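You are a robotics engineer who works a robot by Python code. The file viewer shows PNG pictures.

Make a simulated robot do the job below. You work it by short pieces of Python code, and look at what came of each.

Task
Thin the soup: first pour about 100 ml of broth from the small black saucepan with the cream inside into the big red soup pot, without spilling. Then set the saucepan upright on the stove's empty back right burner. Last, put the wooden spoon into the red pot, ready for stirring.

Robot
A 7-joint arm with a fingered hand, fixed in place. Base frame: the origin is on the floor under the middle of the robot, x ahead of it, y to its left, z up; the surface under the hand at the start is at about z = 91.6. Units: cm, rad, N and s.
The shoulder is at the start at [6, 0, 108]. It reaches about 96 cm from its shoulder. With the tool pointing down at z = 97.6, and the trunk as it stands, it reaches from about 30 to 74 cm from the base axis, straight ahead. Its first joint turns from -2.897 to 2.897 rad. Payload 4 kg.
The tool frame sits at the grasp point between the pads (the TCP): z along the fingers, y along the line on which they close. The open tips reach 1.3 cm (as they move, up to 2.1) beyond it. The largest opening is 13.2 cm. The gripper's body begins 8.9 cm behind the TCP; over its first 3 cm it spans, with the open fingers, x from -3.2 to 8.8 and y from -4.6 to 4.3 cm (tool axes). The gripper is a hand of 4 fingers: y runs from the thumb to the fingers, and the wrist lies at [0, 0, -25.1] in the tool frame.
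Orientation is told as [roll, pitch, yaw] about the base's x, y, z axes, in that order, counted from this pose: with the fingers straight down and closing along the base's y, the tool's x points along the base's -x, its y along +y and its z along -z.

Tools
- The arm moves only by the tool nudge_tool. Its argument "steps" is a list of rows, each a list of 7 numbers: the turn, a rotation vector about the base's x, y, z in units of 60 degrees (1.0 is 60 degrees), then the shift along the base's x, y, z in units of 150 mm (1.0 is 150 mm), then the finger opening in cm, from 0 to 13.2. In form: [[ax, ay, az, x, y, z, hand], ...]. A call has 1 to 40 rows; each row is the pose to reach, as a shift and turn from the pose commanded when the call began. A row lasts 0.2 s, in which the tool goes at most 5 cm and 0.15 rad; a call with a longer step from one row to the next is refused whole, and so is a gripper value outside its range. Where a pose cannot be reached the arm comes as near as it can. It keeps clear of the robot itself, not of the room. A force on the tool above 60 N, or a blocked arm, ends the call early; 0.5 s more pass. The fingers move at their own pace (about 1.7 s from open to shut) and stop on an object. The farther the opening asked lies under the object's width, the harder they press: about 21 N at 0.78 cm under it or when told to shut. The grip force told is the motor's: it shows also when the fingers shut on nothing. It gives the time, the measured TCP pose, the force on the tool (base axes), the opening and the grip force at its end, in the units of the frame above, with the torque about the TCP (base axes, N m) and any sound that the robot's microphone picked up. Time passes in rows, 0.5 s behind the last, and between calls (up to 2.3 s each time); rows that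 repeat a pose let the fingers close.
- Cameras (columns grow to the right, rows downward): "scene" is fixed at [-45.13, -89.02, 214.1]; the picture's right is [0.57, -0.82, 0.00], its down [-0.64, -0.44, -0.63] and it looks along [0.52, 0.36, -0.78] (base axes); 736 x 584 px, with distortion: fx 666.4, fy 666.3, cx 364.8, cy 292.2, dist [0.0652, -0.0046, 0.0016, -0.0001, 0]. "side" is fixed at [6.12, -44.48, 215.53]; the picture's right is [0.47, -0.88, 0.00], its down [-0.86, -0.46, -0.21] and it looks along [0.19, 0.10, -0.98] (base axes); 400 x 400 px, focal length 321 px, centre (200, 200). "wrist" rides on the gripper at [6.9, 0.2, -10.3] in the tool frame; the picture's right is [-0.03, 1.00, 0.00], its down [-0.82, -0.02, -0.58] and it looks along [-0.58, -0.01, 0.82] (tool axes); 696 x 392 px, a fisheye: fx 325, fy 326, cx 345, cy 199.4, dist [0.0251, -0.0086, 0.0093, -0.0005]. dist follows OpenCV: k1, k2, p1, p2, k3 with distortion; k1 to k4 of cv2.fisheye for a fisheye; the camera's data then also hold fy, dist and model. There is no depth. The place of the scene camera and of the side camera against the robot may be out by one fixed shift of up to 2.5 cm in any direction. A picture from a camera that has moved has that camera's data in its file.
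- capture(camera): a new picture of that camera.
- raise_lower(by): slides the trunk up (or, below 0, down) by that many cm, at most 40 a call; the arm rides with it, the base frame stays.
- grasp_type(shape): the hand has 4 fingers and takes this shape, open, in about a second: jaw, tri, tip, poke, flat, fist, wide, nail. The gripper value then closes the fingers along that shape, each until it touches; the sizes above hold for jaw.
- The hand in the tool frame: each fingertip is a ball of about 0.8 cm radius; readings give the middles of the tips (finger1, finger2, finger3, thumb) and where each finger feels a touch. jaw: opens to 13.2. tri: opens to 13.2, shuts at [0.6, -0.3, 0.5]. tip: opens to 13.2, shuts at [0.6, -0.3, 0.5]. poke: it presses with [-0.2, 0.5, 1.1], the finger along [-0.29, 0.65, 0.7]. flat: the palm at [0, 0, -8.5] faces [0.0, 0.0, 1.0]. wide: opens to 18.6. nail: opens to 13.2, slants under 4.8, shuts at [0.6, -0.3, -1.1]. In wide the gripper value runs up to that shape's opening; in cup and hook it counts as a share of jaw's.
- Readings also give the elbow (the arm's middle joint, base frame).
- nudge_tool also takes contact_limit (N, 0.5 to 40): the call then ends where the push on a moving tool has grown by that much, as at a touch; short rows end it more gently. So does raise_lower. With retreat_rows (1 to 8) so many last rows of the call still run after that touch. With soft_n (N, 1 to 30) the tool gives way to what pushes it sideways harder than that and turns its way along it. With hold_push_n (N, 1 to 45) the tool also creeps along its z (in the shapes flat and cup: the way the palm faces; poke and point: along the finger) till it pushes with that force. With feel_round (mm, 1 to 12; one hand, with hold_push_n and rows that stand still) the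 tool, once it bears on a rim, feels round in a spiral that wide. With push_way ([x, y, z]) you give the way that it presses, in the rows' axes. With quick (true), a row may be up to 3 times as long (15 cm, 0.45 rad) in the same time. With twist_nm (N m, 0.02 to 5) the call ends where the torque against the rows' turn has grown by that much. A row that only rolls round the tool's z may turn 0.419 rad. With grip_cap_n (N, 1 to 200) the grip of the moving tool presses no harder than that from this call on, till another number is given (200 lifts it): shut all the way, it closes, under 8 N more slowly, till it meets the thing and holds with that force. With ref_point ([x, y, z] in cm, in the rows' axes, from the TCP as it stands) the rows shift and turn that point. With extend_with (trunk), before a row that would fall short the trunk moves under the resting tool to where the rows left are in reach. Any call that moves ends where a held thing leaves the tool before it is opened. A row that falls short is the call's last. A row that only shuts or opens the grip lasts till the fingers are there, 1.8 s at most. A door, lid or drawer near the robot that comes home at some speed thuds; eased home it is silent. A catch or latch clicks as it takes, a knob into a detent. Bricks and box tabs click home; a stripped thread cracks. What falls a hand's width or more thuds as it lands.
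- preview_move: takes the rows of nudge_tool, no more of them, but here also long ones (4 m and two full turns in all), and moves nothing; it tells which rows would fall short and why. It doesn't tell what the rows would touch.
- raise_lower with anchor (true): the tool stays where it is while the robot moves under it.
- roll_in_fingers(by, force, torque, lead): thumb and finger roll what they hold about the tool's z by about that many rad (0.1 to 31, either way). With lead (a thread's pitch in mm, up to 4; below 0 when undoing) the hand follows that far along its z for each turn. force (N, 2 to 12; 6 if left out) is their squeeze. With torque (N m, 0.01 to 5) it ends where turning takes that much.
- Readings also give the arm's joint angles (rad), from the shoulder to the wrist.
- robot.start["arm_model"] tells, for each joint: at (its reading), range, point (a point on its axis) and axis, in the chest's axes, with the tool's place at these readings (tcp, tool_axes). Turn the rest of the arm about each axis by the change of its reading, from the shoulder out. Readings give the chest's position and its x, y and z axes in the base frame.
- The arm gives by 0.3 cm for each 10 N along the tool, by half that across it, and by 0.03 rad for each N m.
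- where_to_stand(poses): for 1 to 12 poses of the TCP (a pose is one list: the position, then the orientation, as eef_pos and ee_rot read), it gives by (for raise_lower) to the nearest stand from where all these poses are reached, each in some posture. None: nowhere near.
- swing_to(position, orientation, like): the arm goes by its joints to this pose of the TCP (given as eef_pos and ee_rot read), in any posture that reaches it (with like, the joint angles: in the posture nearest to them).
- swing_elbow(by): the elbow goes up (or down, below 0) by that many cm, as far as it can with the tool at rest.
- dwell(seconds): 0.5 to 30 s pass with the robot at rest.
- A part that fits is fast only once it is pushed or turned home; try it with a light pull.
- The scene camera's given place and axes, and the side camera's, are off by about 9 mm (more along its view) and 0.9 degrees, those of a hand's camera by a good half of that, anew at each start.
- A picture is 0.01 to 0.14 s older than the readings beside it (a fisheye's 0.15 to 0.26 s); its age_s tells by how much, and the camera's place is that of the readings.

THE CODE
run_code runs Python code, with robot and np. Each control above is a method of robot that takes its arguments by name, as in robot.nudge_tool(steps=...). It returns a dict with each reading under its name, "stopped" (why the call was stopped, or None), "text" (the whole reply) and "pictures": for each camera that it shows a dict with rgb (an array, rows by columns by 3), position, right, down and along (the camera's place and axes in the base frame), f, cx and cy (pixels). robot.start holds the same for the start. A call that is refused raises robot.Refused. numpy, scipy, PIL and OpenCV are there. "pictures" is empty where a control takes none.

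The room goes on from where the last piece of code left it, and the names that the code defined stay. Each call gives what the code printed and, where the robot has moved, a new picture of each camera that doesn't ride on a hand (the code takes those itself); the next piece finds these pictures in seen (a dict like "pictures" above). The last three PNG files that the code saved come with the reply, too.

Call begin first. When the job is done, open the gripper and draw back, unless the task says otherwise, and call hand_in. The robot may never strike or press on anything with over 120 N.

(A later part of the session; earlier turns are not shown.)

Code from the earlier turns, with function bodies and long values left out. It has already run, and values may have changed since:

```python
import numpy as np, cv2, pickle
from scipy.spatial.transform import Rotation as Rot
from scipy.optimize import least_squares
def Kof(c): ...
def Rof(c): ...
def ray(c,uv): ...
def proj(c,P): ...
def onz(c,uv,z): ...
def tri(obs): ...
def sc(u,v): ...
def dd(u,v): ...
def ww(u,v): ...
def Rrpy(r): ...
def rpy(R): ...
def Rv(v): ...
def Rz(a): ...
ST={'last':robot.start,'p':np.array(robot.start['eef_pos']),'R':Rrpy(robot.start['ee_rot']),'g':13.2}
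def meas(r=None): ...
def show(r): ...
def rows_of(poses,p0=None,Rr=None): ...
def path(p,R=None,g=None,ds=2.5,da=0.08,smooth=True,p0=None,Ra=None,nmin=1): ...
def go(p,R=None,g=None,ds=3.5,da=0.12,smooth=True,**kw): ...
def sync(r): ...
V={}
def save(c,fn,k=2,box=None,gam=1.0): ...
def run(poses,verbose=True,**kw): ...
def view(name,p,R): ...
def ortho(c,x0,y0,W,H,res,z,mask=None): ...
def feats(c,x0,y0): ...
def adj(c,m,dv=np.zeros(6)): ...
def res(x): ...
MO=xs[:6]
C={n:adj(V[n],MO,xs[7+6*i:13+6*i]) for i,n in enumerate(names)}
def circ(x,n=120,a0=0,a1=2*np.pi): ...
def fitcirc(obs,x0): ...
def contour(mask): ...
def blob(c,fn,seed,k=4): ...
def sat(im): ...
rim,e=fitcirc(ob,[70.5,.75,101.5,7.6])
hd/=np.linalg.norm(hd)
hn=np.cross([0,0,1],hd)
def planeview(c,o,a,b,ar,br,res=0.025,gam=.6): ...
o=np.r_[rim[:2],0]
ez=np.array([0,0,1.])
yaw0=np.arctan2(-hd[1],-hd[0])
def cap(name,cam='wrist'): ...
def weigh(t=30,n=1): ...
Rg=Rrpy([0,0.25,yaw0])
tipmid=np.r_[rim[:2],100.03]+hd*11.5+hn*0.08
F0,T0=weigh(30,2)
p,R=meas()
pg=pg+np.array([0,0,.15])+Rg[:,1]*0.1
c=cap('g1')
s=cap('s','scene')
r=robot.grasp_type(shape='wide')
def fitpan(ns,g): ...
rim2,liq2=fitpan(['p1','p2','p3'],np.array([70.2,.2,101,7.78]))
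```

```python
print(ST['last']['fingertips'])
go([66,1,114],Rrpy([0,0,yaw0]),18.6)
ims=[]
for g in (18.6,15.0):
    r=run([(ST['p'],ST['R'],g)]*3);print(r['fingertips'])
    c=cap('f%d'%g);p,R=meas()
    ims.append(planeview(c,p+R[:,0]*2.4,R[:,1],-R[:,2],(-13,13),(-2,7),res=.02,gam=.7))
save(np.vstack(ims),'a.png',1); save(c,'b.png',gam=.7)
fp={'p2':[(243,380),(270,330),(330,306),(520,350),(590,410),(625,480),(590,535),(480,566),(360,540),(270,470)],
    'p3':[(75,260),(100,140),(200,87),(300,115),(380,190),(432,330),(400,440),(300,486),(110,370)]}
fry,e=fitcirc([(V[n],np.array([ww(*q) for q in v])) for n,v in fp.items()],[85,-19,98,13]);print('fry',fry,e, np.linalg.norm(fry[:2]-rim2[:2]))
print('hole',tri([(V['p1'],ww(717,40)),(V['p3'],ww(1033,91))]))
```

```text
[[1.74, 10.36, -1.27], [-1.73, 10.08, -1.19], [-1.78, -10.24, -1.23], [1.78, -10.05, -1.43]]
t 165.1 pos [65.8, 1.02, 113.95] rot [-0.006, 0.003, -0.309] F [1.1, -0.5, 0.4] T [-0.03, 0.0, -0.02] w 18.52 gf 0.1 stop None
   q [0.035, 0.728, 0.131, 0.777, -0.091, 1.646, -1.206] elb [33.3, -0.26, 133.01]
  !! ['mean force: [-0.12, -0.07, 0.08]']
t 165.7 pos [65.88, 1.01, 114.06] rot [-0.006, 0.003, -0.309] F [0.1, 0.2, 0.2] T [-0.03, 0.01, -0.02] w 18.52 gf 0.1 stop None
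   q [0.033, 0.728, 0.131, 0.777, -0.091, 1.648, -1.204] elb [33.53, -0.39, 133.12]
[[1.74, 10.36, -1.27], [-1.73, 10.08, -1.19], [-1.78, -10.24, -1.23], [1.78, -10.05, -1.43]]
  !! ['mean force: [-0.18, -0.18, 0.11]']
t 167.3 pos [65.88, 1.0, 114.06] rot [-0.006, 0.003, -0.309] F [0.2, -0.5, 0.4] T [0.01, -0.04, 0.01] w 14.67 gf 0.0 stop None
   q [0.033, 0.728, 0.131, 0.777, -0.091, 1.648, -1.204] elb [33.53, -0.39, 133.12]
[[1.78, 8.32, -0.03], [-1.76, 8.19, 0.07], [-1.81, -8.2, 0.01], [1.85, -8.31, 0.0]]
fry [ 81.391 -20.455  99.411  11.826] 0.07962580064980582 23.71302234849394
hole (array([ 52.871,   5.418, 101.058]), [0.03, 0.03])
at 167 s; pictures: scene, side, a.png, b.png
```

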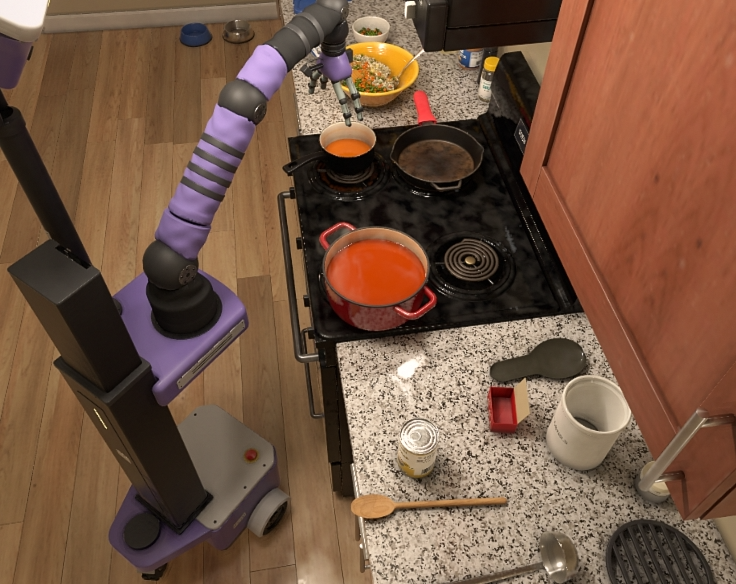

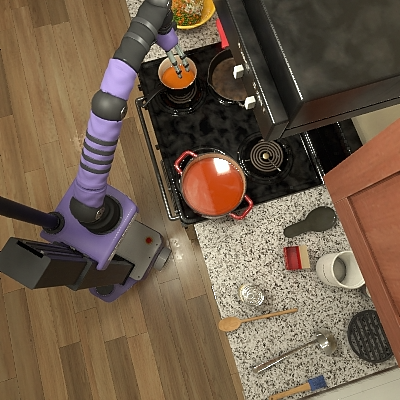

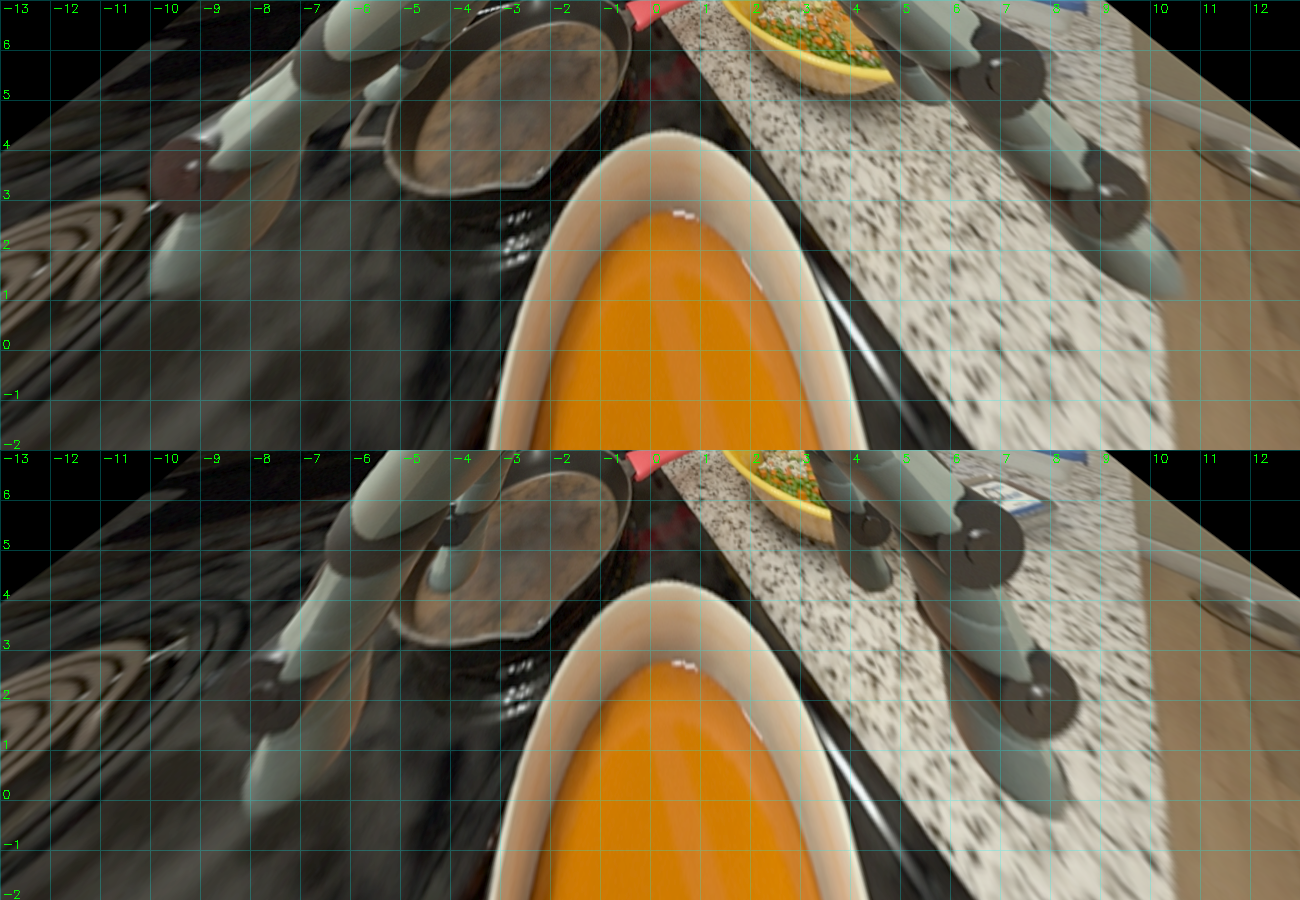

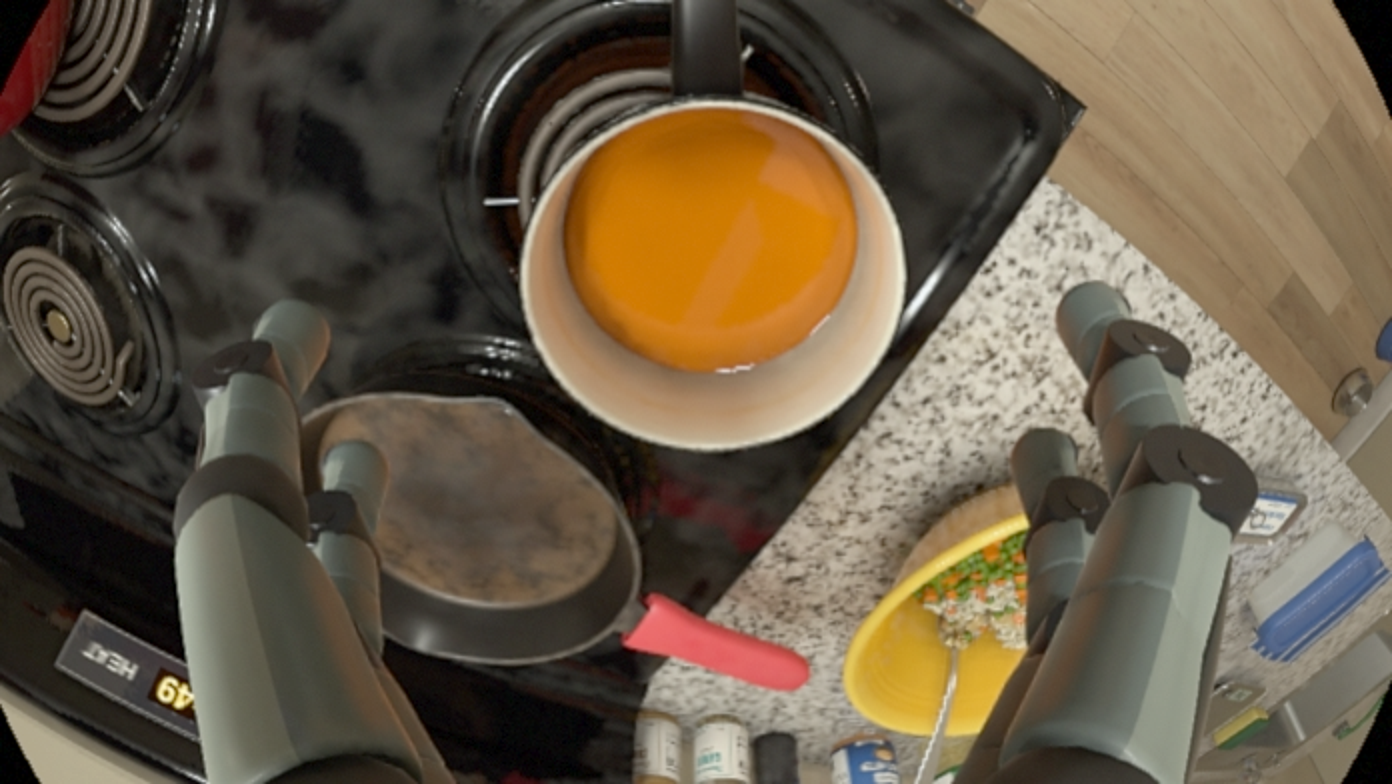

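```python
c=V['f15'];p,R=c['tp'],c['tR']
# mean camera pose in the tool frame
cp=np.mean([(V[n]['position']-V[n]['tp'])@V[n]['tR'] for n in ('p1','p2','p3','f15','f18','pre','g0','g1')],0)
cR=Rot.from_matrix([V[n]['tR'].T@Rof(V[n]).T for n in ('p1','p2','p3','f15','f18','pre','g0','g1')]).mean().as_matrix()
CT=dict(c);CT['position']=cp;CT['right'],CT['down'],CT['along']=cR.T;print(cp,cR.T)
def onx(uv,x):
    d=ray(CT,uv)[0];return cp+d*(x-cp[0])/d[0]
K=[(0,(834,301),(993,410),(.5,.52)),(2.3,(913,306),(1063,420),(1.9,.5)),(5,(981,315),(1118,432),(3.3,.5)),(13.2,(1107,328),(1160,447),(7.4,.5)),(15,(1150,342),(1203,466),(8.3,0)),(18.6,(1238,375),(1241,487),(10.2,-1.25))]
for x in (2.2,2.4,2.6,2.8,3.0):
    print('x',x)
    for g,k1,k2,t in K:
        a=onx(ww(*k1),x)[1:];b=onx(ww(*k2),x+.15)[1:];d=np.array(t)-a
        print('  ',g,a,b,'L %.2f ang %.0f  L2 %.2f'%(np.linalg.norm(d),np.degrees(np.arctan2(d[0],d[1])),np.linalg.norm(a-b)))
```

```text
[  7.129   0.091 -10.08 ] [[-0.023  1.    -0.001]
 [-0.817 -0.02  -0.576]
 [-0.576 -0.012  0.817]]
x 2.2
   0 [ 2.436 -0.282] [ 3.955 -3.682] L 2.10 ang -68  L2 3.72
   2.3 [ 3.806 -0.457] [ 4.922 -3.946] L 2.13 ang -63  L2 3.66
   5 [ 4.978 -0.76 ] [ 5.677 -4.25 ] L 2.10 ang -53  L2 3.56
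   13.2 [ 7.434 -1.142] [ 6.202 -4.606] L 1.64 ang -1  L2 3.68
   15 [ 8.142 -1.611] [ 6.705 -5.043] L 1.62 ang 6  L2 3.72
   18.6 [ 9.57  -2.681] [ 7.101 -5.505] L 1.56 ang 24  L2 3.75
x 2.4
   0 [ 2.341 -0.679] [ 3.793 -3.949] L 2.20 ang -57  L2 3.58
   2.3 [ 3.655 -0.848] [ 4.72  -4.202] L 2.21 ang -52  L2 3.52
   5 [ 4.78  -1.138] [ 5.444 -4.494] L 2.21 ang -42  L2 3.42
   13.2 [ 7.136 -1.504] [ 5.946 -4.836] L 2.02 ang 7  L2 3.54
   15 [ 7.815 -1.955] [ 6.428 -5.254] L 2.01 ang 14  L2 3.58
   18.6 [ 9.185 -2.982] [ 6.807 -5.696] L 2.01 ang 30  L2 3.61
x 2.6
   0 [ 2.246 -1.077] [ 3.631 -4.217] L 2.37 ang -48  L2 3.43
   2.3 [ 3.504 -1.238] [ 4.518 -4.459] L 2.37 ang -43  L2 3.38
   5 [ 4.582 -1.516] [ 5.21  -4.738] L 2.39 ang -32  L2 3.28
   13.2 [ 6.838 -1.867] [ 5.691 -5.065] L 2.43 ang 13  L2 3.40
   15 [ 7.489 -2.298] [ 6.151 -5.465] L 2.44 ang 19  L2 3.44
   18.6 [ 8.801 -3.282] [ 6.514 -5.888] L 2.47 ang 35  L2 3.47
x 2.8
   0 [ 2.151 -1.474] [ 3.47  -4.485] L 2.59 ang -40  L2 3.29
   2.3 [ 3.354 -1.629] [ 4.315 -4.716] L 2.58 ang -34  L2 3.23
   5 [ 4.383 -1.894] [ 4.976 -4.982] L 2.63 ang -24  L2 3.14
   13.2 [ 6.54 -2.23] [ 5.435 -5.294] L 2.86 ang 17  L2 3.26
   15 [ 7.162 -2.642] [ 5.874 -5.676] L 2.88 ang 23  L2 3.30
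   18.6 [ 8.416 -3.582] [ 6.221 -6.079] L 2.94 ang 37  L2 3.32
x 3.0
   0 [ 2.055 -1.872] [ 3.308 -4.753] L 2.85 ang -33  L2 3.14
   2.3 [ 3.203 -2.019] [ 4.113 -4.973] L 2.84 ang -27  L2 3.09
   5 [ 4.185 -2.272] [ 4.742 -5.226] L 2.91 ang -18  L2 3.01
   13.2 [ 6.242 -2.592] [ 5.179 -5.523] L 3.30 ang 21  L2 3.12
   15 [ 6.835 -2.986] [ 5.598 -5.887] L 3.33 ang 26  L2 3.15
   18.6 [ 8.031 -3.882] [ 5.927 -6.271] L 3.41 ang 39  L2 3.18
at 167 s; pictures: none, as the robot has not moved
```

```python
go([52,6,120],Rrpy([0,0,yaw0]),15)
r=robot.grasp_type(shape='jaw');ST['g']=13.2;ST['last']=r
# refit the pan with known height and radius
def fitxy(ns,g):
    out=[]
    for n in ns:
        c=V[n]; seed=proj(c,[g[0]+2.5,g[1]-.8,95.4])[0]
        uv=blob(c,lambda im:(im[...,0]>70)&(im[...,0].astype(int)-im[...,2]>5),seed)
        Q=onz(c,uv,100.98); k=np.abs(np.linalg.norm(Q[:,:2]-g[:2],axis=1)-7.78)<.6; Q=Q[k,:2]
        s=least_squares(lambda x:np.linalg.norm(Q-x[:2],axis=1)-x[2],[g[0],g[1],7.78],loss='soft_l1',f_scale=.05); out.append(s.x)
    return np.array(out)
e=fitxy(['p1','p2','p3','f15','f18'],rim2);print(e); pc=np.r_[e[:,:2].mean(0),100.98]
hh=np.mean([onz(V['p1'],ww(717,40),100.8),onz(V['p3'],ww(1033,91),100.8)],0);print(pc,hh)
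psi0=np.arctan2(*(pc-hh)[[1,0]]);print(psi0)
def Ry(a): return Rv([0,a,0])
def Rt(b): return np.array([[np.cos(b),0,np.sin(b)],[0,-1,0],[np.sin(b),0,-np.cos(b)]]).T
def grip_pose(b,rt,zt,pc_=None,psi=None,lat=0):
    pc_=pc if pc_ is None else pc_; psi=psi0 if psi is None else psi
    R=Rz(psi)@Rt(b); tip=pc_+Rz(psi)@np.array([-rt,lat,zt-100.98]); return tip-R@np.array([1.8,0,.5]),R
go([52,6,120],Rrpy([0,0,psi0-1.6]),13.2)
go([52,6,120],Rz(psi0)@Rt(0),5.5)
b=np.radians(50);p,R=grip_pose(b,9.2,98.9);print(p)
tloc=Rz(psi0).T@(p-pc)
def tool_from_pan(c,psi,th): Rp=Rz(psi)@Ry(th); return np.array(c)+Rp@tloc,Rp@Rt(b)
def pour_pose(lip,psi,th): Rp=Rz(psi)@Ry(th); return tool_from_pan(np.array(lip)-Rp@[7.7,0,0],psi,th)
for ps in (-1.0,-1.4):
    seq=[(p+[0,0,12],R),(p,R),tool_from_pan(pc+[0,0,15],psi0,0),tool_from_pan([40,-30,116],ps,0),pour_pose([35,-35,108],ps,1.15),tool_from_pan([40,-30,116],ps,0),tool_from_pan([57.6,-46.8,116],-1.57,0),tool_from_pan([57.6,-46.8,101],-1.57,0)]
    print(robot.preview_move(steps=rows_of([(a,B,5) for a,B in seq]))['text'])
```

```text
t 169.4 pos [51.92, 6.06, 119.91] rot [0.0, 0.006, -0.307] F [0.5, -0.7, -0.6] T [-0.02, 0.04, 0.0] w 14.8 gf 0.1 stop None
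   q [-0.003, 0.265, 0.168, 1.346, -0.042, 1.538, -1.094] elb [19.18, 0.56, 142.55]
[[70.109  0.284  7.773]
 [70.262  0.29   7.724]
 [69.922  0.411  7.716]
 [70.207  0.492  7.734]
 [70.208  0.492  7.729]]
[ 70.142   0.394 100.98 ] [ 52.854   5.487 100.8  ]
-0.286524914893007
t 174.8 pos [51.96, 6.03, 120.13] rot [-0.003, 0.007, -1.883] F [0.1, -0.3, 0.0] T [0.0, -0.01, -0.01] w 13.14 gf 0.1 stop None
   q [-0.152, 0.262, -0.033, 1.344, 0.017, 1.536, 0.433] elb [19.15, 1.8, 142.67]
t 179.2 pos [51.98, 6.02, 120.02] rot [-0.003, 0.001, 2.855] F [0.5, 0.4, -0.6] T [0.0, -0.02, -0.02] w 5.43 gf 0.0 stop None
   q [-0.305, 0.264, -0.23, 1.353, 0.063, 1.529, 1.936] elb [18.87, 3.23, 142.73]
[59.839  3.429 97.843]
every row is in reach
fingertips at the last pose, as now bent (base frame): [[54.0, -37.6, 99.0], [53.9, -35.3, 96.2], [61.0, -35.3, 96.2], [61.0, -37.6, 99.0]]
every row is in reach
fingertips at the last pose, as now bent (base frame): [[54.0, -37.6, 99.0], [53.9, -35.3, 96.2], [61.0, -35.3, 96.2], [61.0, -37.6, 99.0]]
at 179 s; pictures: scene, side
```

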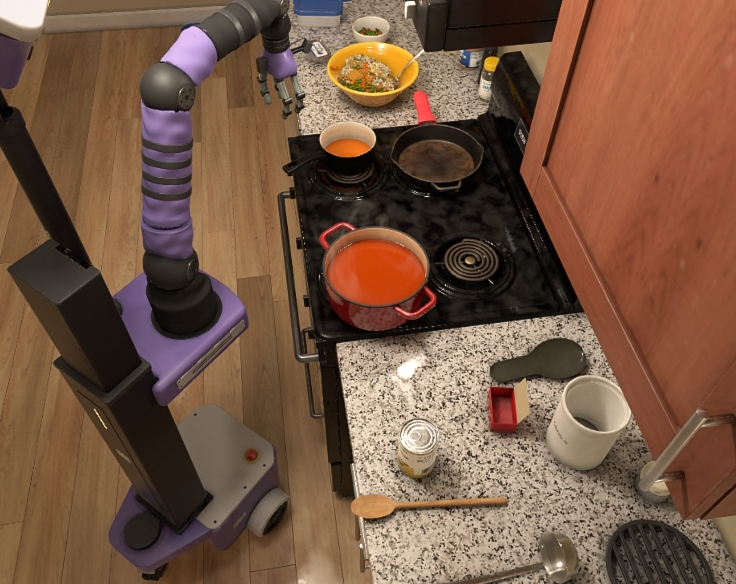

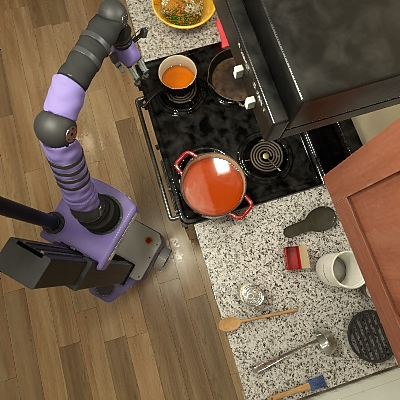

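```python
def panpath(a,b_,ds=2.0,da=0.05,g=None,fn=tool_from_pan,nmin=2):
    a=np.array(a,float);b_=np.array(b_,float);d=b_-a
    n=max(nmin,int(np.ceil(1.57*max(np.linalg.norm(d[:3])/ds,np.linalg.norm(d[3:])/da))))
    s=(1-np.cos(np.pi*np.arange(1,n+1)/n))/2
    return [(*fn((a+d*t)[:3],*(a+d*t)[3:]),ST['g'] if g is None else g) for t in s]
A0=[*(pc+[0,0,15]),psi0,0]
go(*tool_from_pan(A0[:3],psi0,0))
A1=[38,-29,116,-1.2,0]
run(panpath(A0,A1,3,.08)); save(cap('s','scene'),'a.png',1.5)
print('tare level',weigh(30))
L0=list(np.array(A1[:3])+Rz(-1.2)@[7.7,0,0])+[-1.2,0];L1=[35,-35,108,-1.2,1.15]
run(panpath(L0,L1,3,.08,fn=pour_pose)); save(cap('s','scene'),'b.png',1.5)
print('tare tilt',weigh(30))
run(panpath(L1,L0,3,.08,fn=pour_pose))
A2=[57.6,-46.8,116,-1.5,0]
run(panpath(A1,A2,3,.08)); save(cap('s','scene'),'c.png',1.5)
run(panpath(A2,A0,3,.08))
```

```text
t 182.1 pos [59.78, 3.37, 112.91] rot [-0.004, 0.878, 2.852] F [0.1, -0.6, 0.0] T [0.01, 0.02, 0.0] w 5.4 gf 0.1 stop None
   q [-0.843, 0.103, -0.635, 2.086, -1.103, 0.374, 3.028] elb [12.07, 3.53, 144.46]
t 189.2 pos [33.91, -18.94, 112.9] rot [-0.001, 0.876, 1.944] F [-0.3, 0.1, 1.0] T [0.0, -0.01, -0.01] w 5.4 gf 0.2 stop None
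   q [-1.667, 0.778, -2.257, 2.494, 0.175, 0.44, 2.117] elb [6.5, 24.26, 135.98]
tare level (array([ 0.02, -0.03,  0.03]), array([ 0.04,  0.  , -0.02]))
t 224.3 pos [31.24, -25.33, 123.57] rot [0.001, -0.27, 1.94] F [1.2, 0.7, -1.2] T [-0.02, 0.0, 0.05] w 5.4 gf 0.0 stop None
   q [-1.443, -0.244, -2.073, 1.426, -0.068, 1.826, 2.143] elb [7.96, -11.02, 143.13]
tare tilt (array([ 0.  ,  0.  , -0.02]), array([-0.01, -0.02,  0.  ]))
t 259.1 pos [34.06, -18.96, 112.79] rot [-0.001, 0.874, 1.94] F [-0.3, 0.4, -0.5] T [0.03, -0.03, 0.0] w 5.4 gf 0.1 stop None
   q [-1.517, 0.913, -2.236, 2.492, 0.557, 0.506, 1.738] elb [10.4, 27.81, 132.06]
t 262.3 pos [56.75, -36.11, 113.01] rot [0.002, 0.878, 1.648] F [0.8, 0.4, 0.2] T [-0.01, 0.02, -0.01] w 5.4 gf 0.1 stop None
   q [-0.445, 1.079, -1.595, 1.508, 0.649, 0.834, 2.143] elb [36.94, 10.29, 125.29]
t 267.9 pos [59.7, 3.44, 112.88] rot [0.006, 0.878, 2.862] F [-0.4, -0.4, 0.1] T [-0.03, 0.02, 0.02] w 5.4 gf 0.0 stop None
   q [-1.491, 0.471, -1.543, 2.086, 0.6, 0.227, 1.487] elb [11.05, 16.47, 141.03]
at 268 s; pictures: scene, side, a.png, b.png, c.png
```

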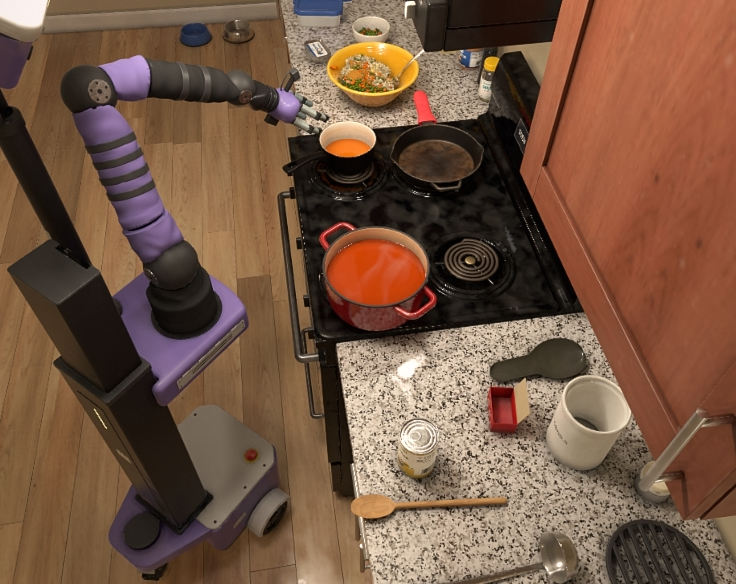

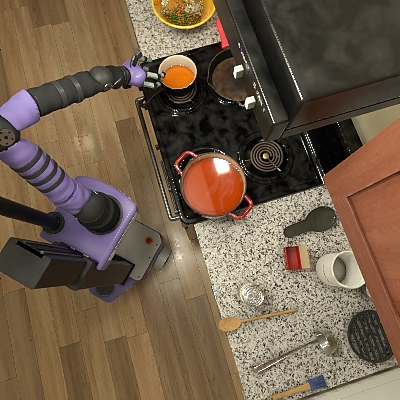

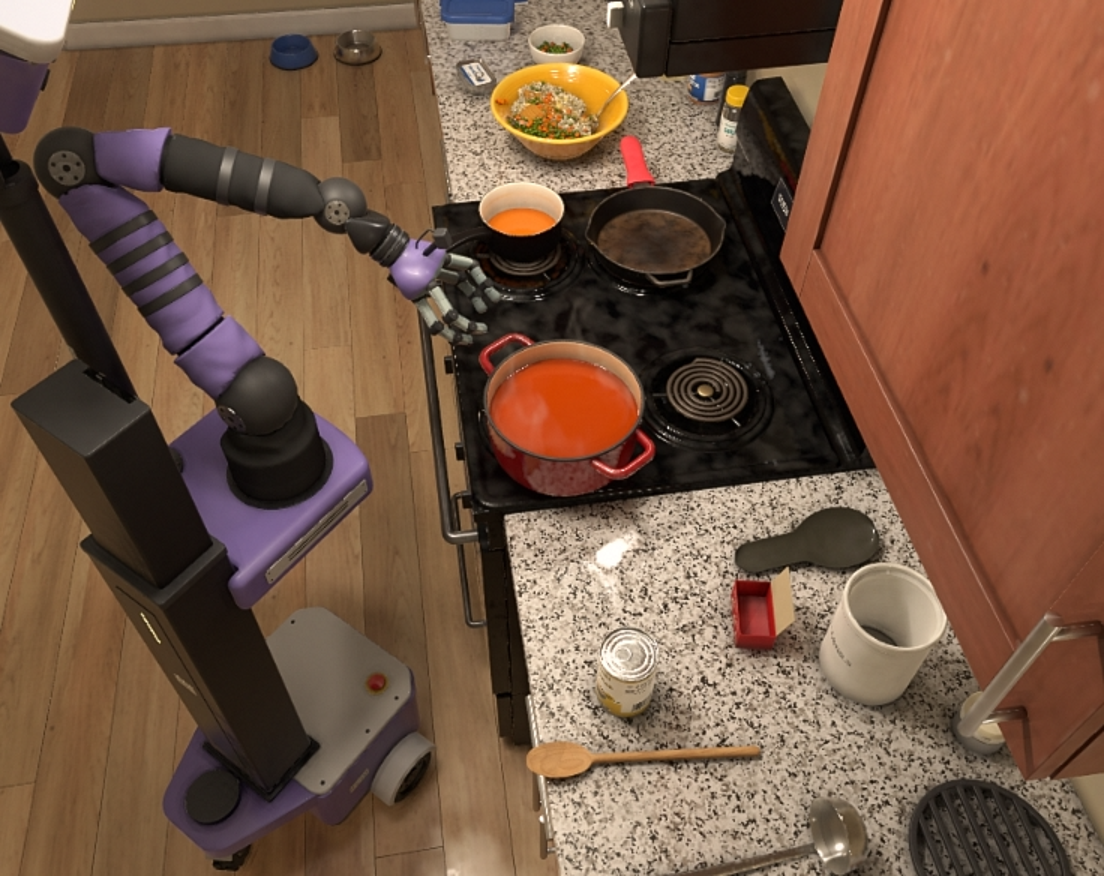

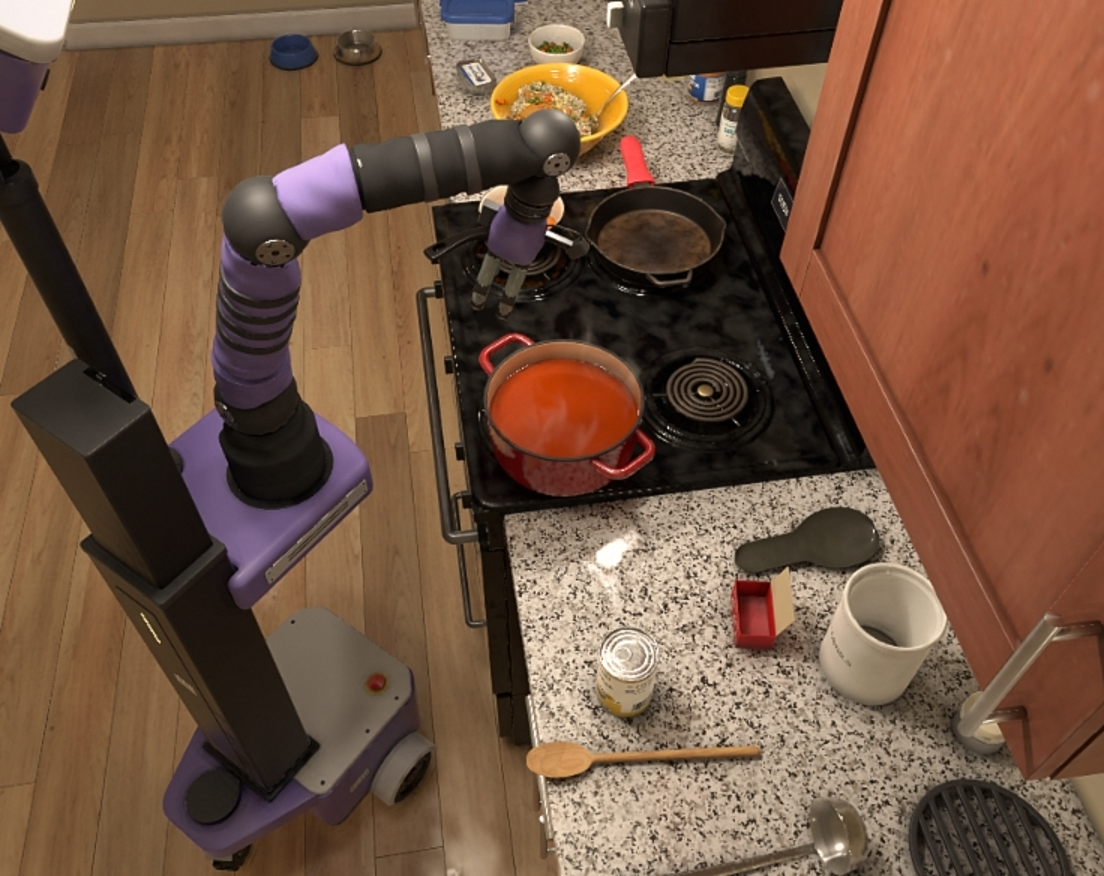

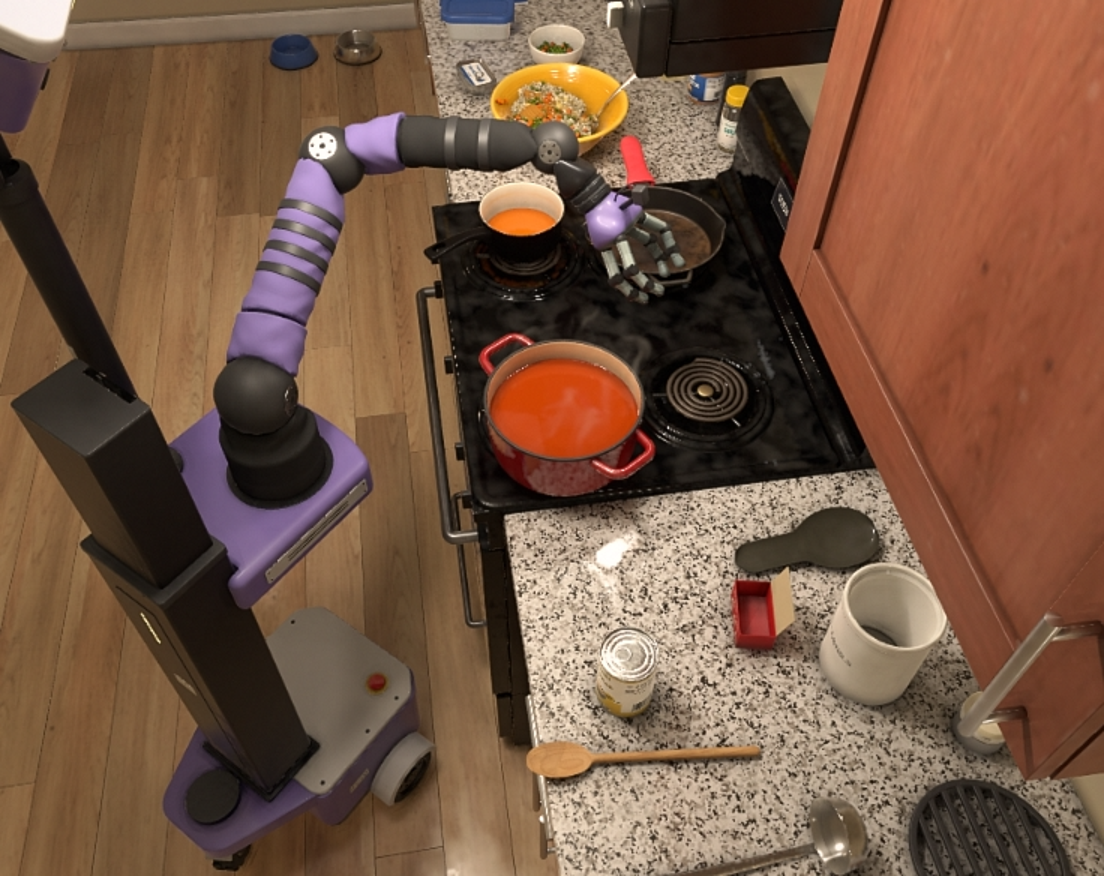

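```python
def tips(r=None):
    r=r or ST['last'];p,R=meas(r)
    f=lambda x:np.round(Rz(psi0).T@(p+R@np.array(x)-np.r_[pc[:2],0]),2)
    print('tips',[list(map(float,f(x))) for x in r['fingertips']])
    if 'touch' in r: print('touch',r['touch'],'rel',[None if t is None or len(t)!=3 else list(map(float,np.round(Rz(psi0).T@R@(np.array(t)-x),2))) for t,x in zip(r['touch'],r['fingertips'])])
b=np.radians(45);p,R=grip_pose(b,9.2,98.9)
go(p+[0,0,5],R,5.0)
r=go(p,R,5.0,ds=.6,contact_limit=2.5);print(weigh(2));tips()
c=cap('pre2');save(c,'a.png',gam=.6)
s=cap('s','scene');save(s,'b.png',7,box=(240,80,390,210),gam=.7)
s=cap('d','side');save(s,'c.png',9,box=(100,40,210,140),gam=.7)
```

```text
t 269.2 pos [59.78, 3.43, 103.02] rot [-0.005, 0.79, 2.847] F [0.5, -0.3, 0.1] T [0.02, 0.01, 0.0] w 5.08 gf 0.1 stop None
   q [-1.119, 0.443, -1.072, 2.166, 0.681, 0.035, 1.428] elb [16.72, 14.19, 140.56]
t 272.2 pos [59.6, 3.47, 98.08] rot [-0.009, 0.791, 2.848] F [-0.5, 0.2, -0.4] T [0.0, -0.01, -0.03] w 5.08 gf 0.0 stop None
   q [-0.859, 0.45, -0.747, 2.215, 0.651, -0.143, 1.457] elb [20.37, 12.47, 139.84]
(array([ 0.  , -0.03, -0.11]), array([-0.01, -0.02,  0.  ]))
tips [[-9.37, -3.34, 98.94], [-11.9, -3.25, 96.47], [-11.89, 3.38, 96.47], [-9.39, 3.34, 99.0]]
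at 274 s; pictures: scene, side, a.png, b.png, c.png
```

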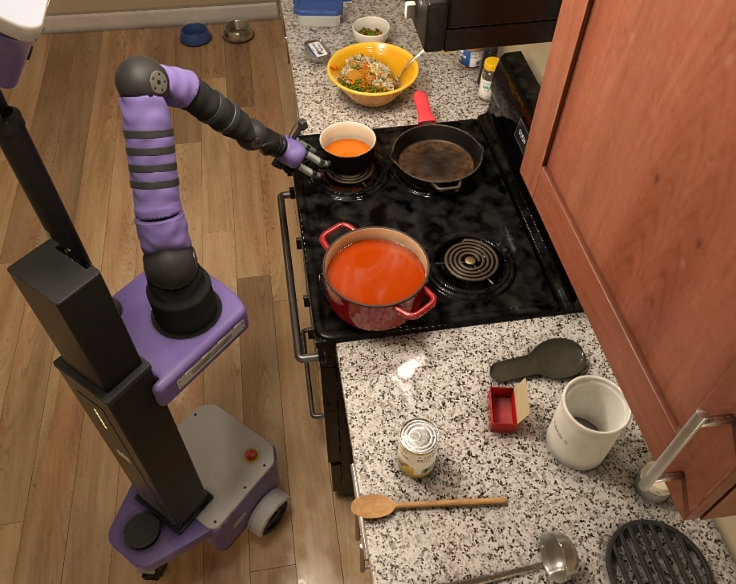

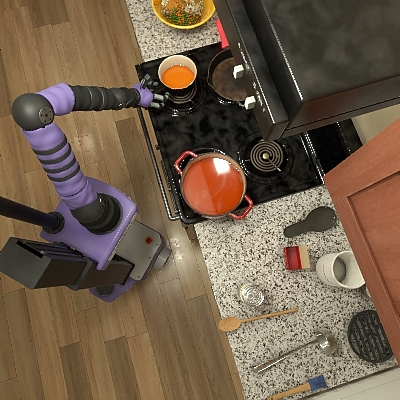

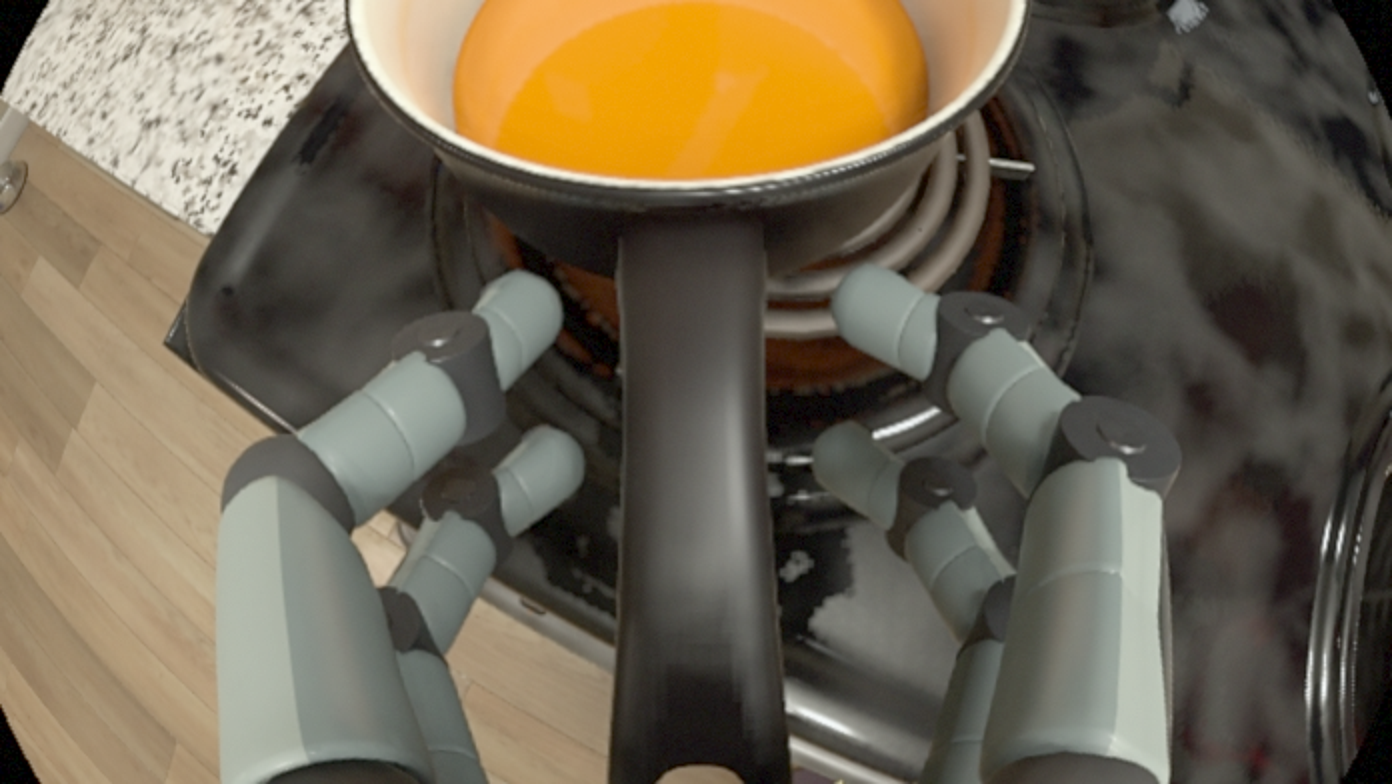

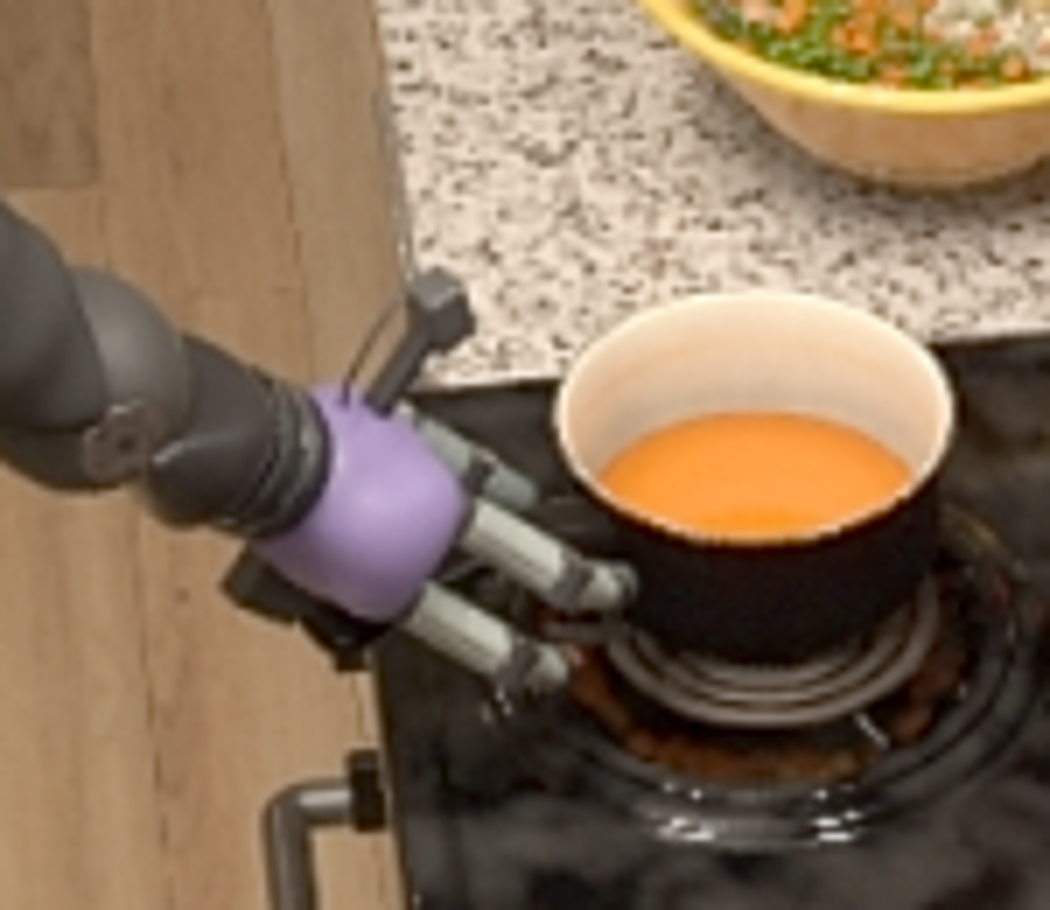

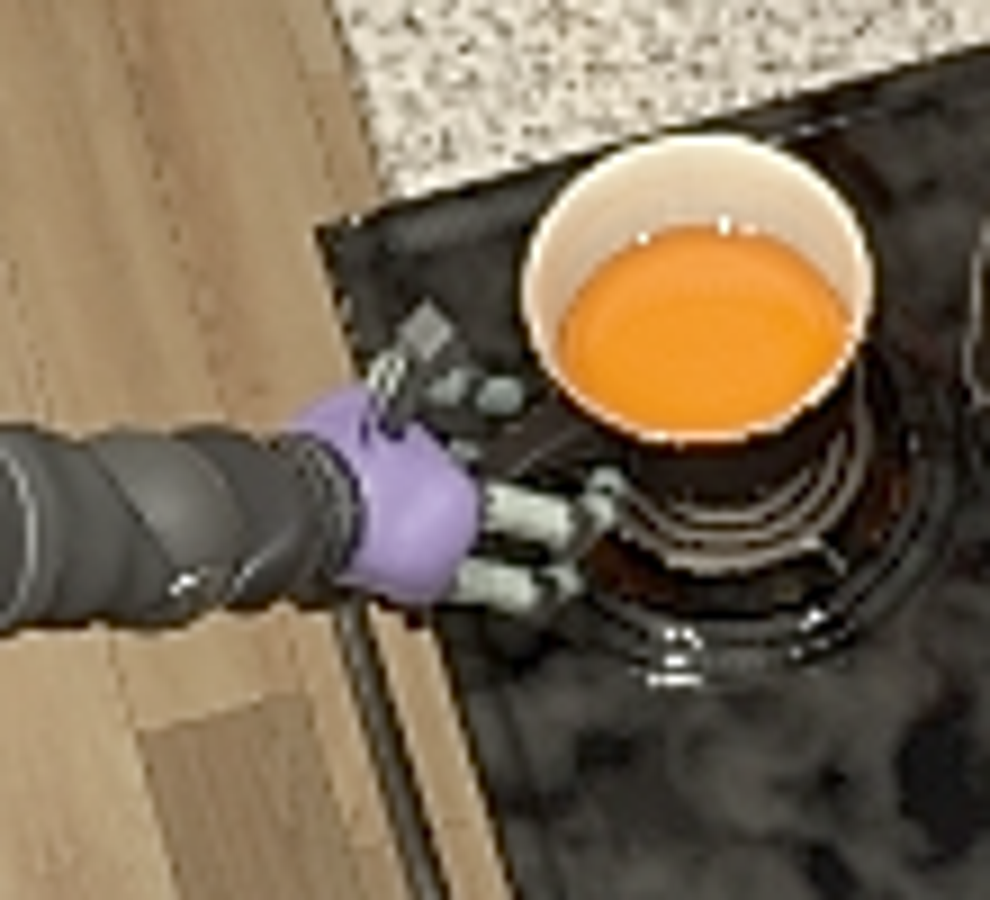

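```python
for deg in np.arange(46.5,58,1.5):
    p,R=grip_pose(np.radians(deg),9.05,98.9)
    r=run([(p,R,5.0)],verbose=False)
    F,T=weigh(3)
    print(deg,F,T,ST['last']['eef_pos'],ST['last']['ee_rot'],ST['last'].get('touch'))
    if F[2]>0.6 or r.get('bad'): break
tips()
c=cap('pre3');save(c,'a.png',gam=.6)
s=cap('s','scene');save(s,'b.png',7,box=(240,80,390,210),gam=.7)
```

```text
46.5 [-0.1  -0.02 -0.13] [0.01 0.05 0.  ] [59.77, 3.48, 98.02] [0.0, 0.812, 2.853] None
48.0 [-0.03  0.02  0.13] [ 0.02 -0.03  0.03] [59.8, 3.39, 98.03] [0.004, 0.844, 2.856] None
49.5 [ 0.   -0.01  0.14] [0.01 0.   0.01] [59.83, 3.39, 98.02] [0.001, 0.867, 2.854] None
51.0 [0.07 0.05 0.07] [-0.04  0.01  0.02] [59.82, 3.38, 97.85] [-0.005, 0.892, 2.852] None
52.5 [-0.08  0.    0.06] [ 0.   -0.01  0.02] [59.97, 3.33, 97.78] [0.0, 0.919, 2.853] None
54.0 [ 0.11 -0.01 -0.04] [0.   0.   0.02] [60.02, 3.33, 97.74] [-0.004, 0.944, 2.85] None
55.5 [ 0.21  0.02 -0.02] [-0.01 -0.02  0.01] [60.17, 3.22, 97.64] [0.006, 0.972, 2.858] None
57.0 [ 0.11 -0.11  1.8 ] [ 0.01  0.18 -0.01] [60.18, 3.22, 97.66] [0.001, 0.991, 2.856] None
tips [[-8.96, -3.43, 98.86], [-10.94, -3.36, 95.94], [-10.93, 3.27, 95.9], [-8.98, 3.25, 98.88]]
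at 302 s; pictures: scene, side, a.png, b.png
```

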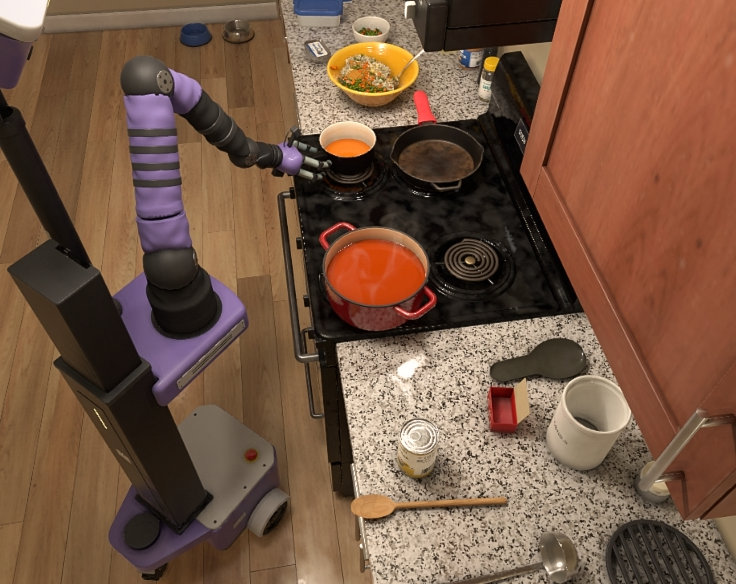

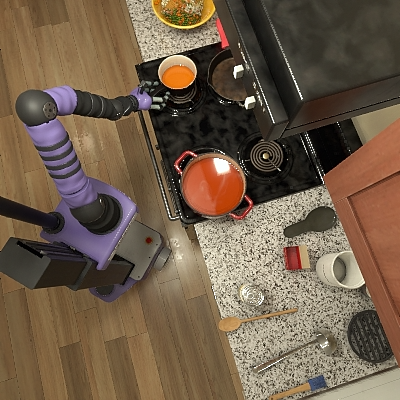

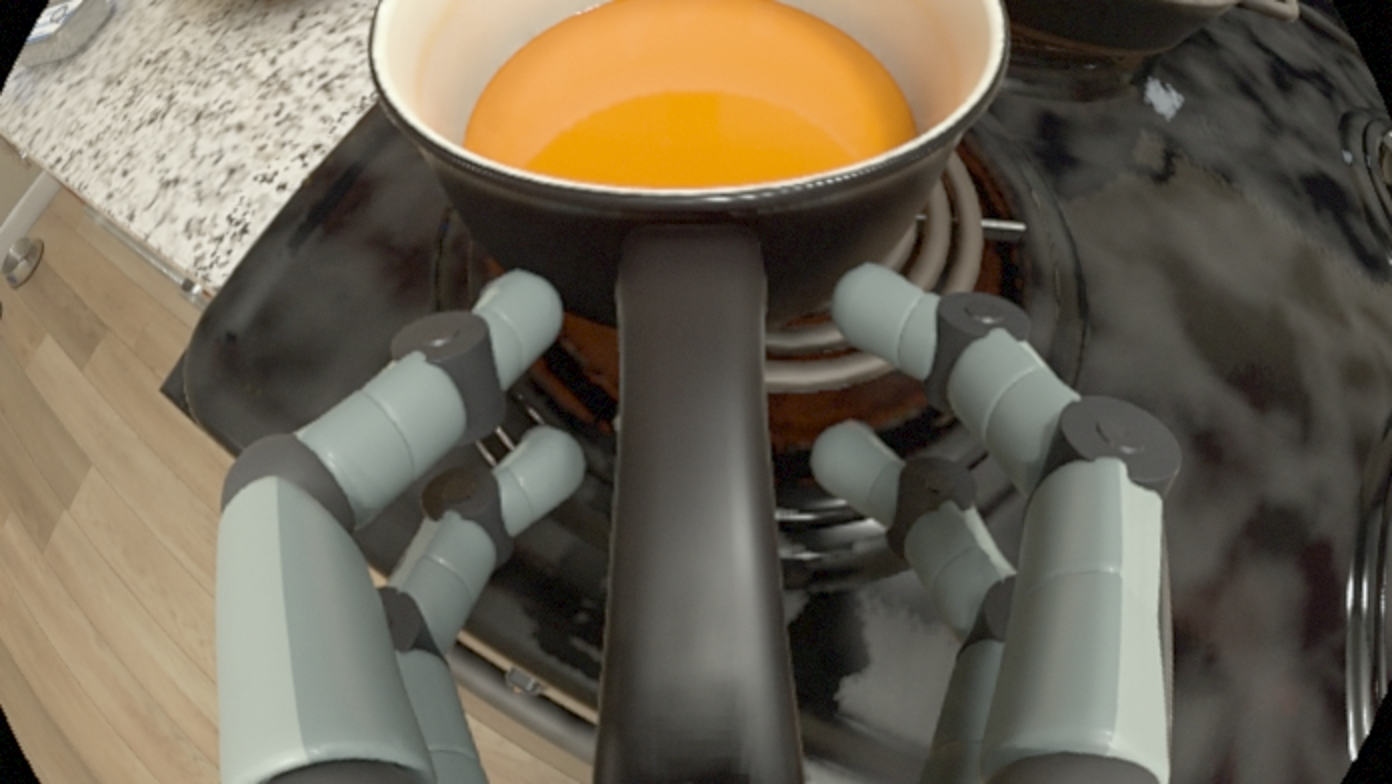

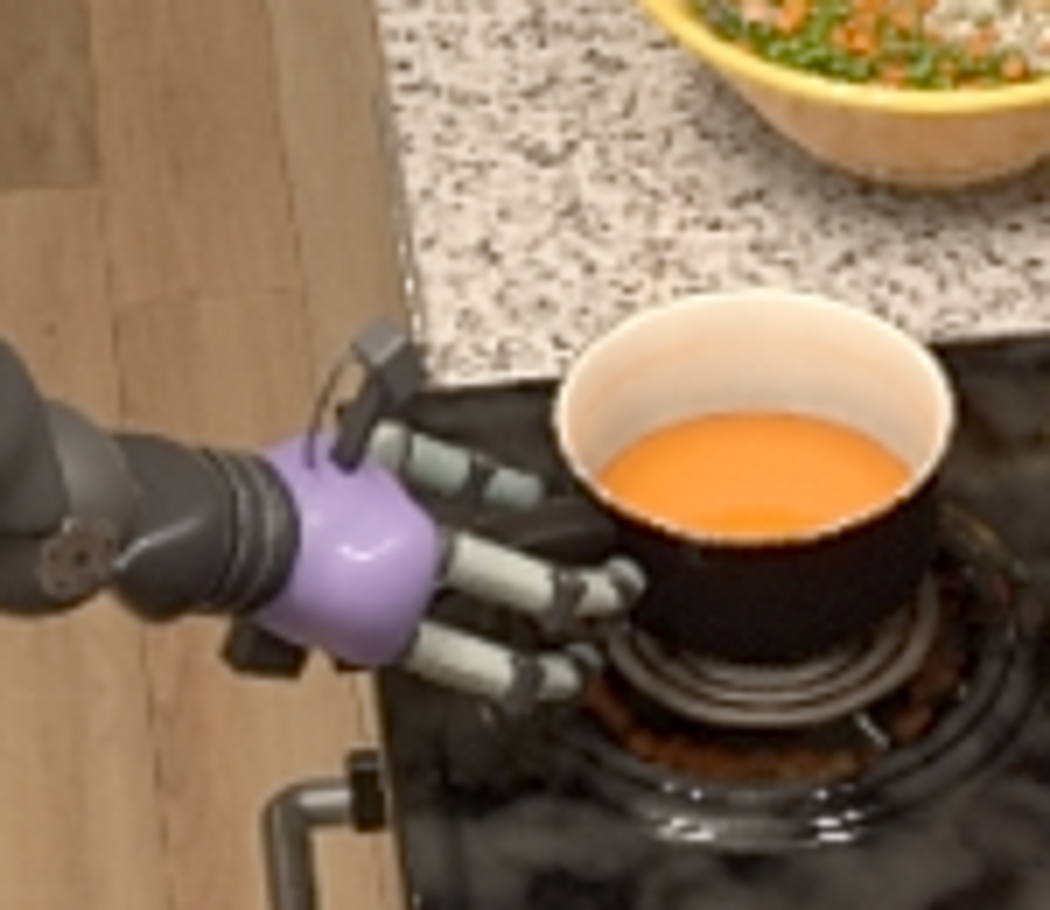

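```python
F,T=weigh(1,24);p,R=meas()
Fp=Rz(psi0).T@F;Tp=Rz(psi0).T@T;tp=Rz(psi0).T@(p-np.r_[pc[:2],0]);print(Fp,Tp,tp)
dz=100.7-tp[2]; dx=(dz*Fp[0]-Tp[1]*100)/Fp[2];print('contact r',-(tp[0]+dx), 'tool',R.T@Rz(psi0)@[dx,0,dz])
save(planeview(C['w6'],o,hd,ez,(5,22),(95,103),res=.0125,gam=.4),'a.png',1)
```

```text
[0.168 0.044 1.818] [0.005 0.187 0.005] [-10.354  -0.104  97.66 ]
contact r 20.36353069411554 tool [ -2.94    0.001 -10.039]
at 326 s; pictures: scene, side, a.png
```

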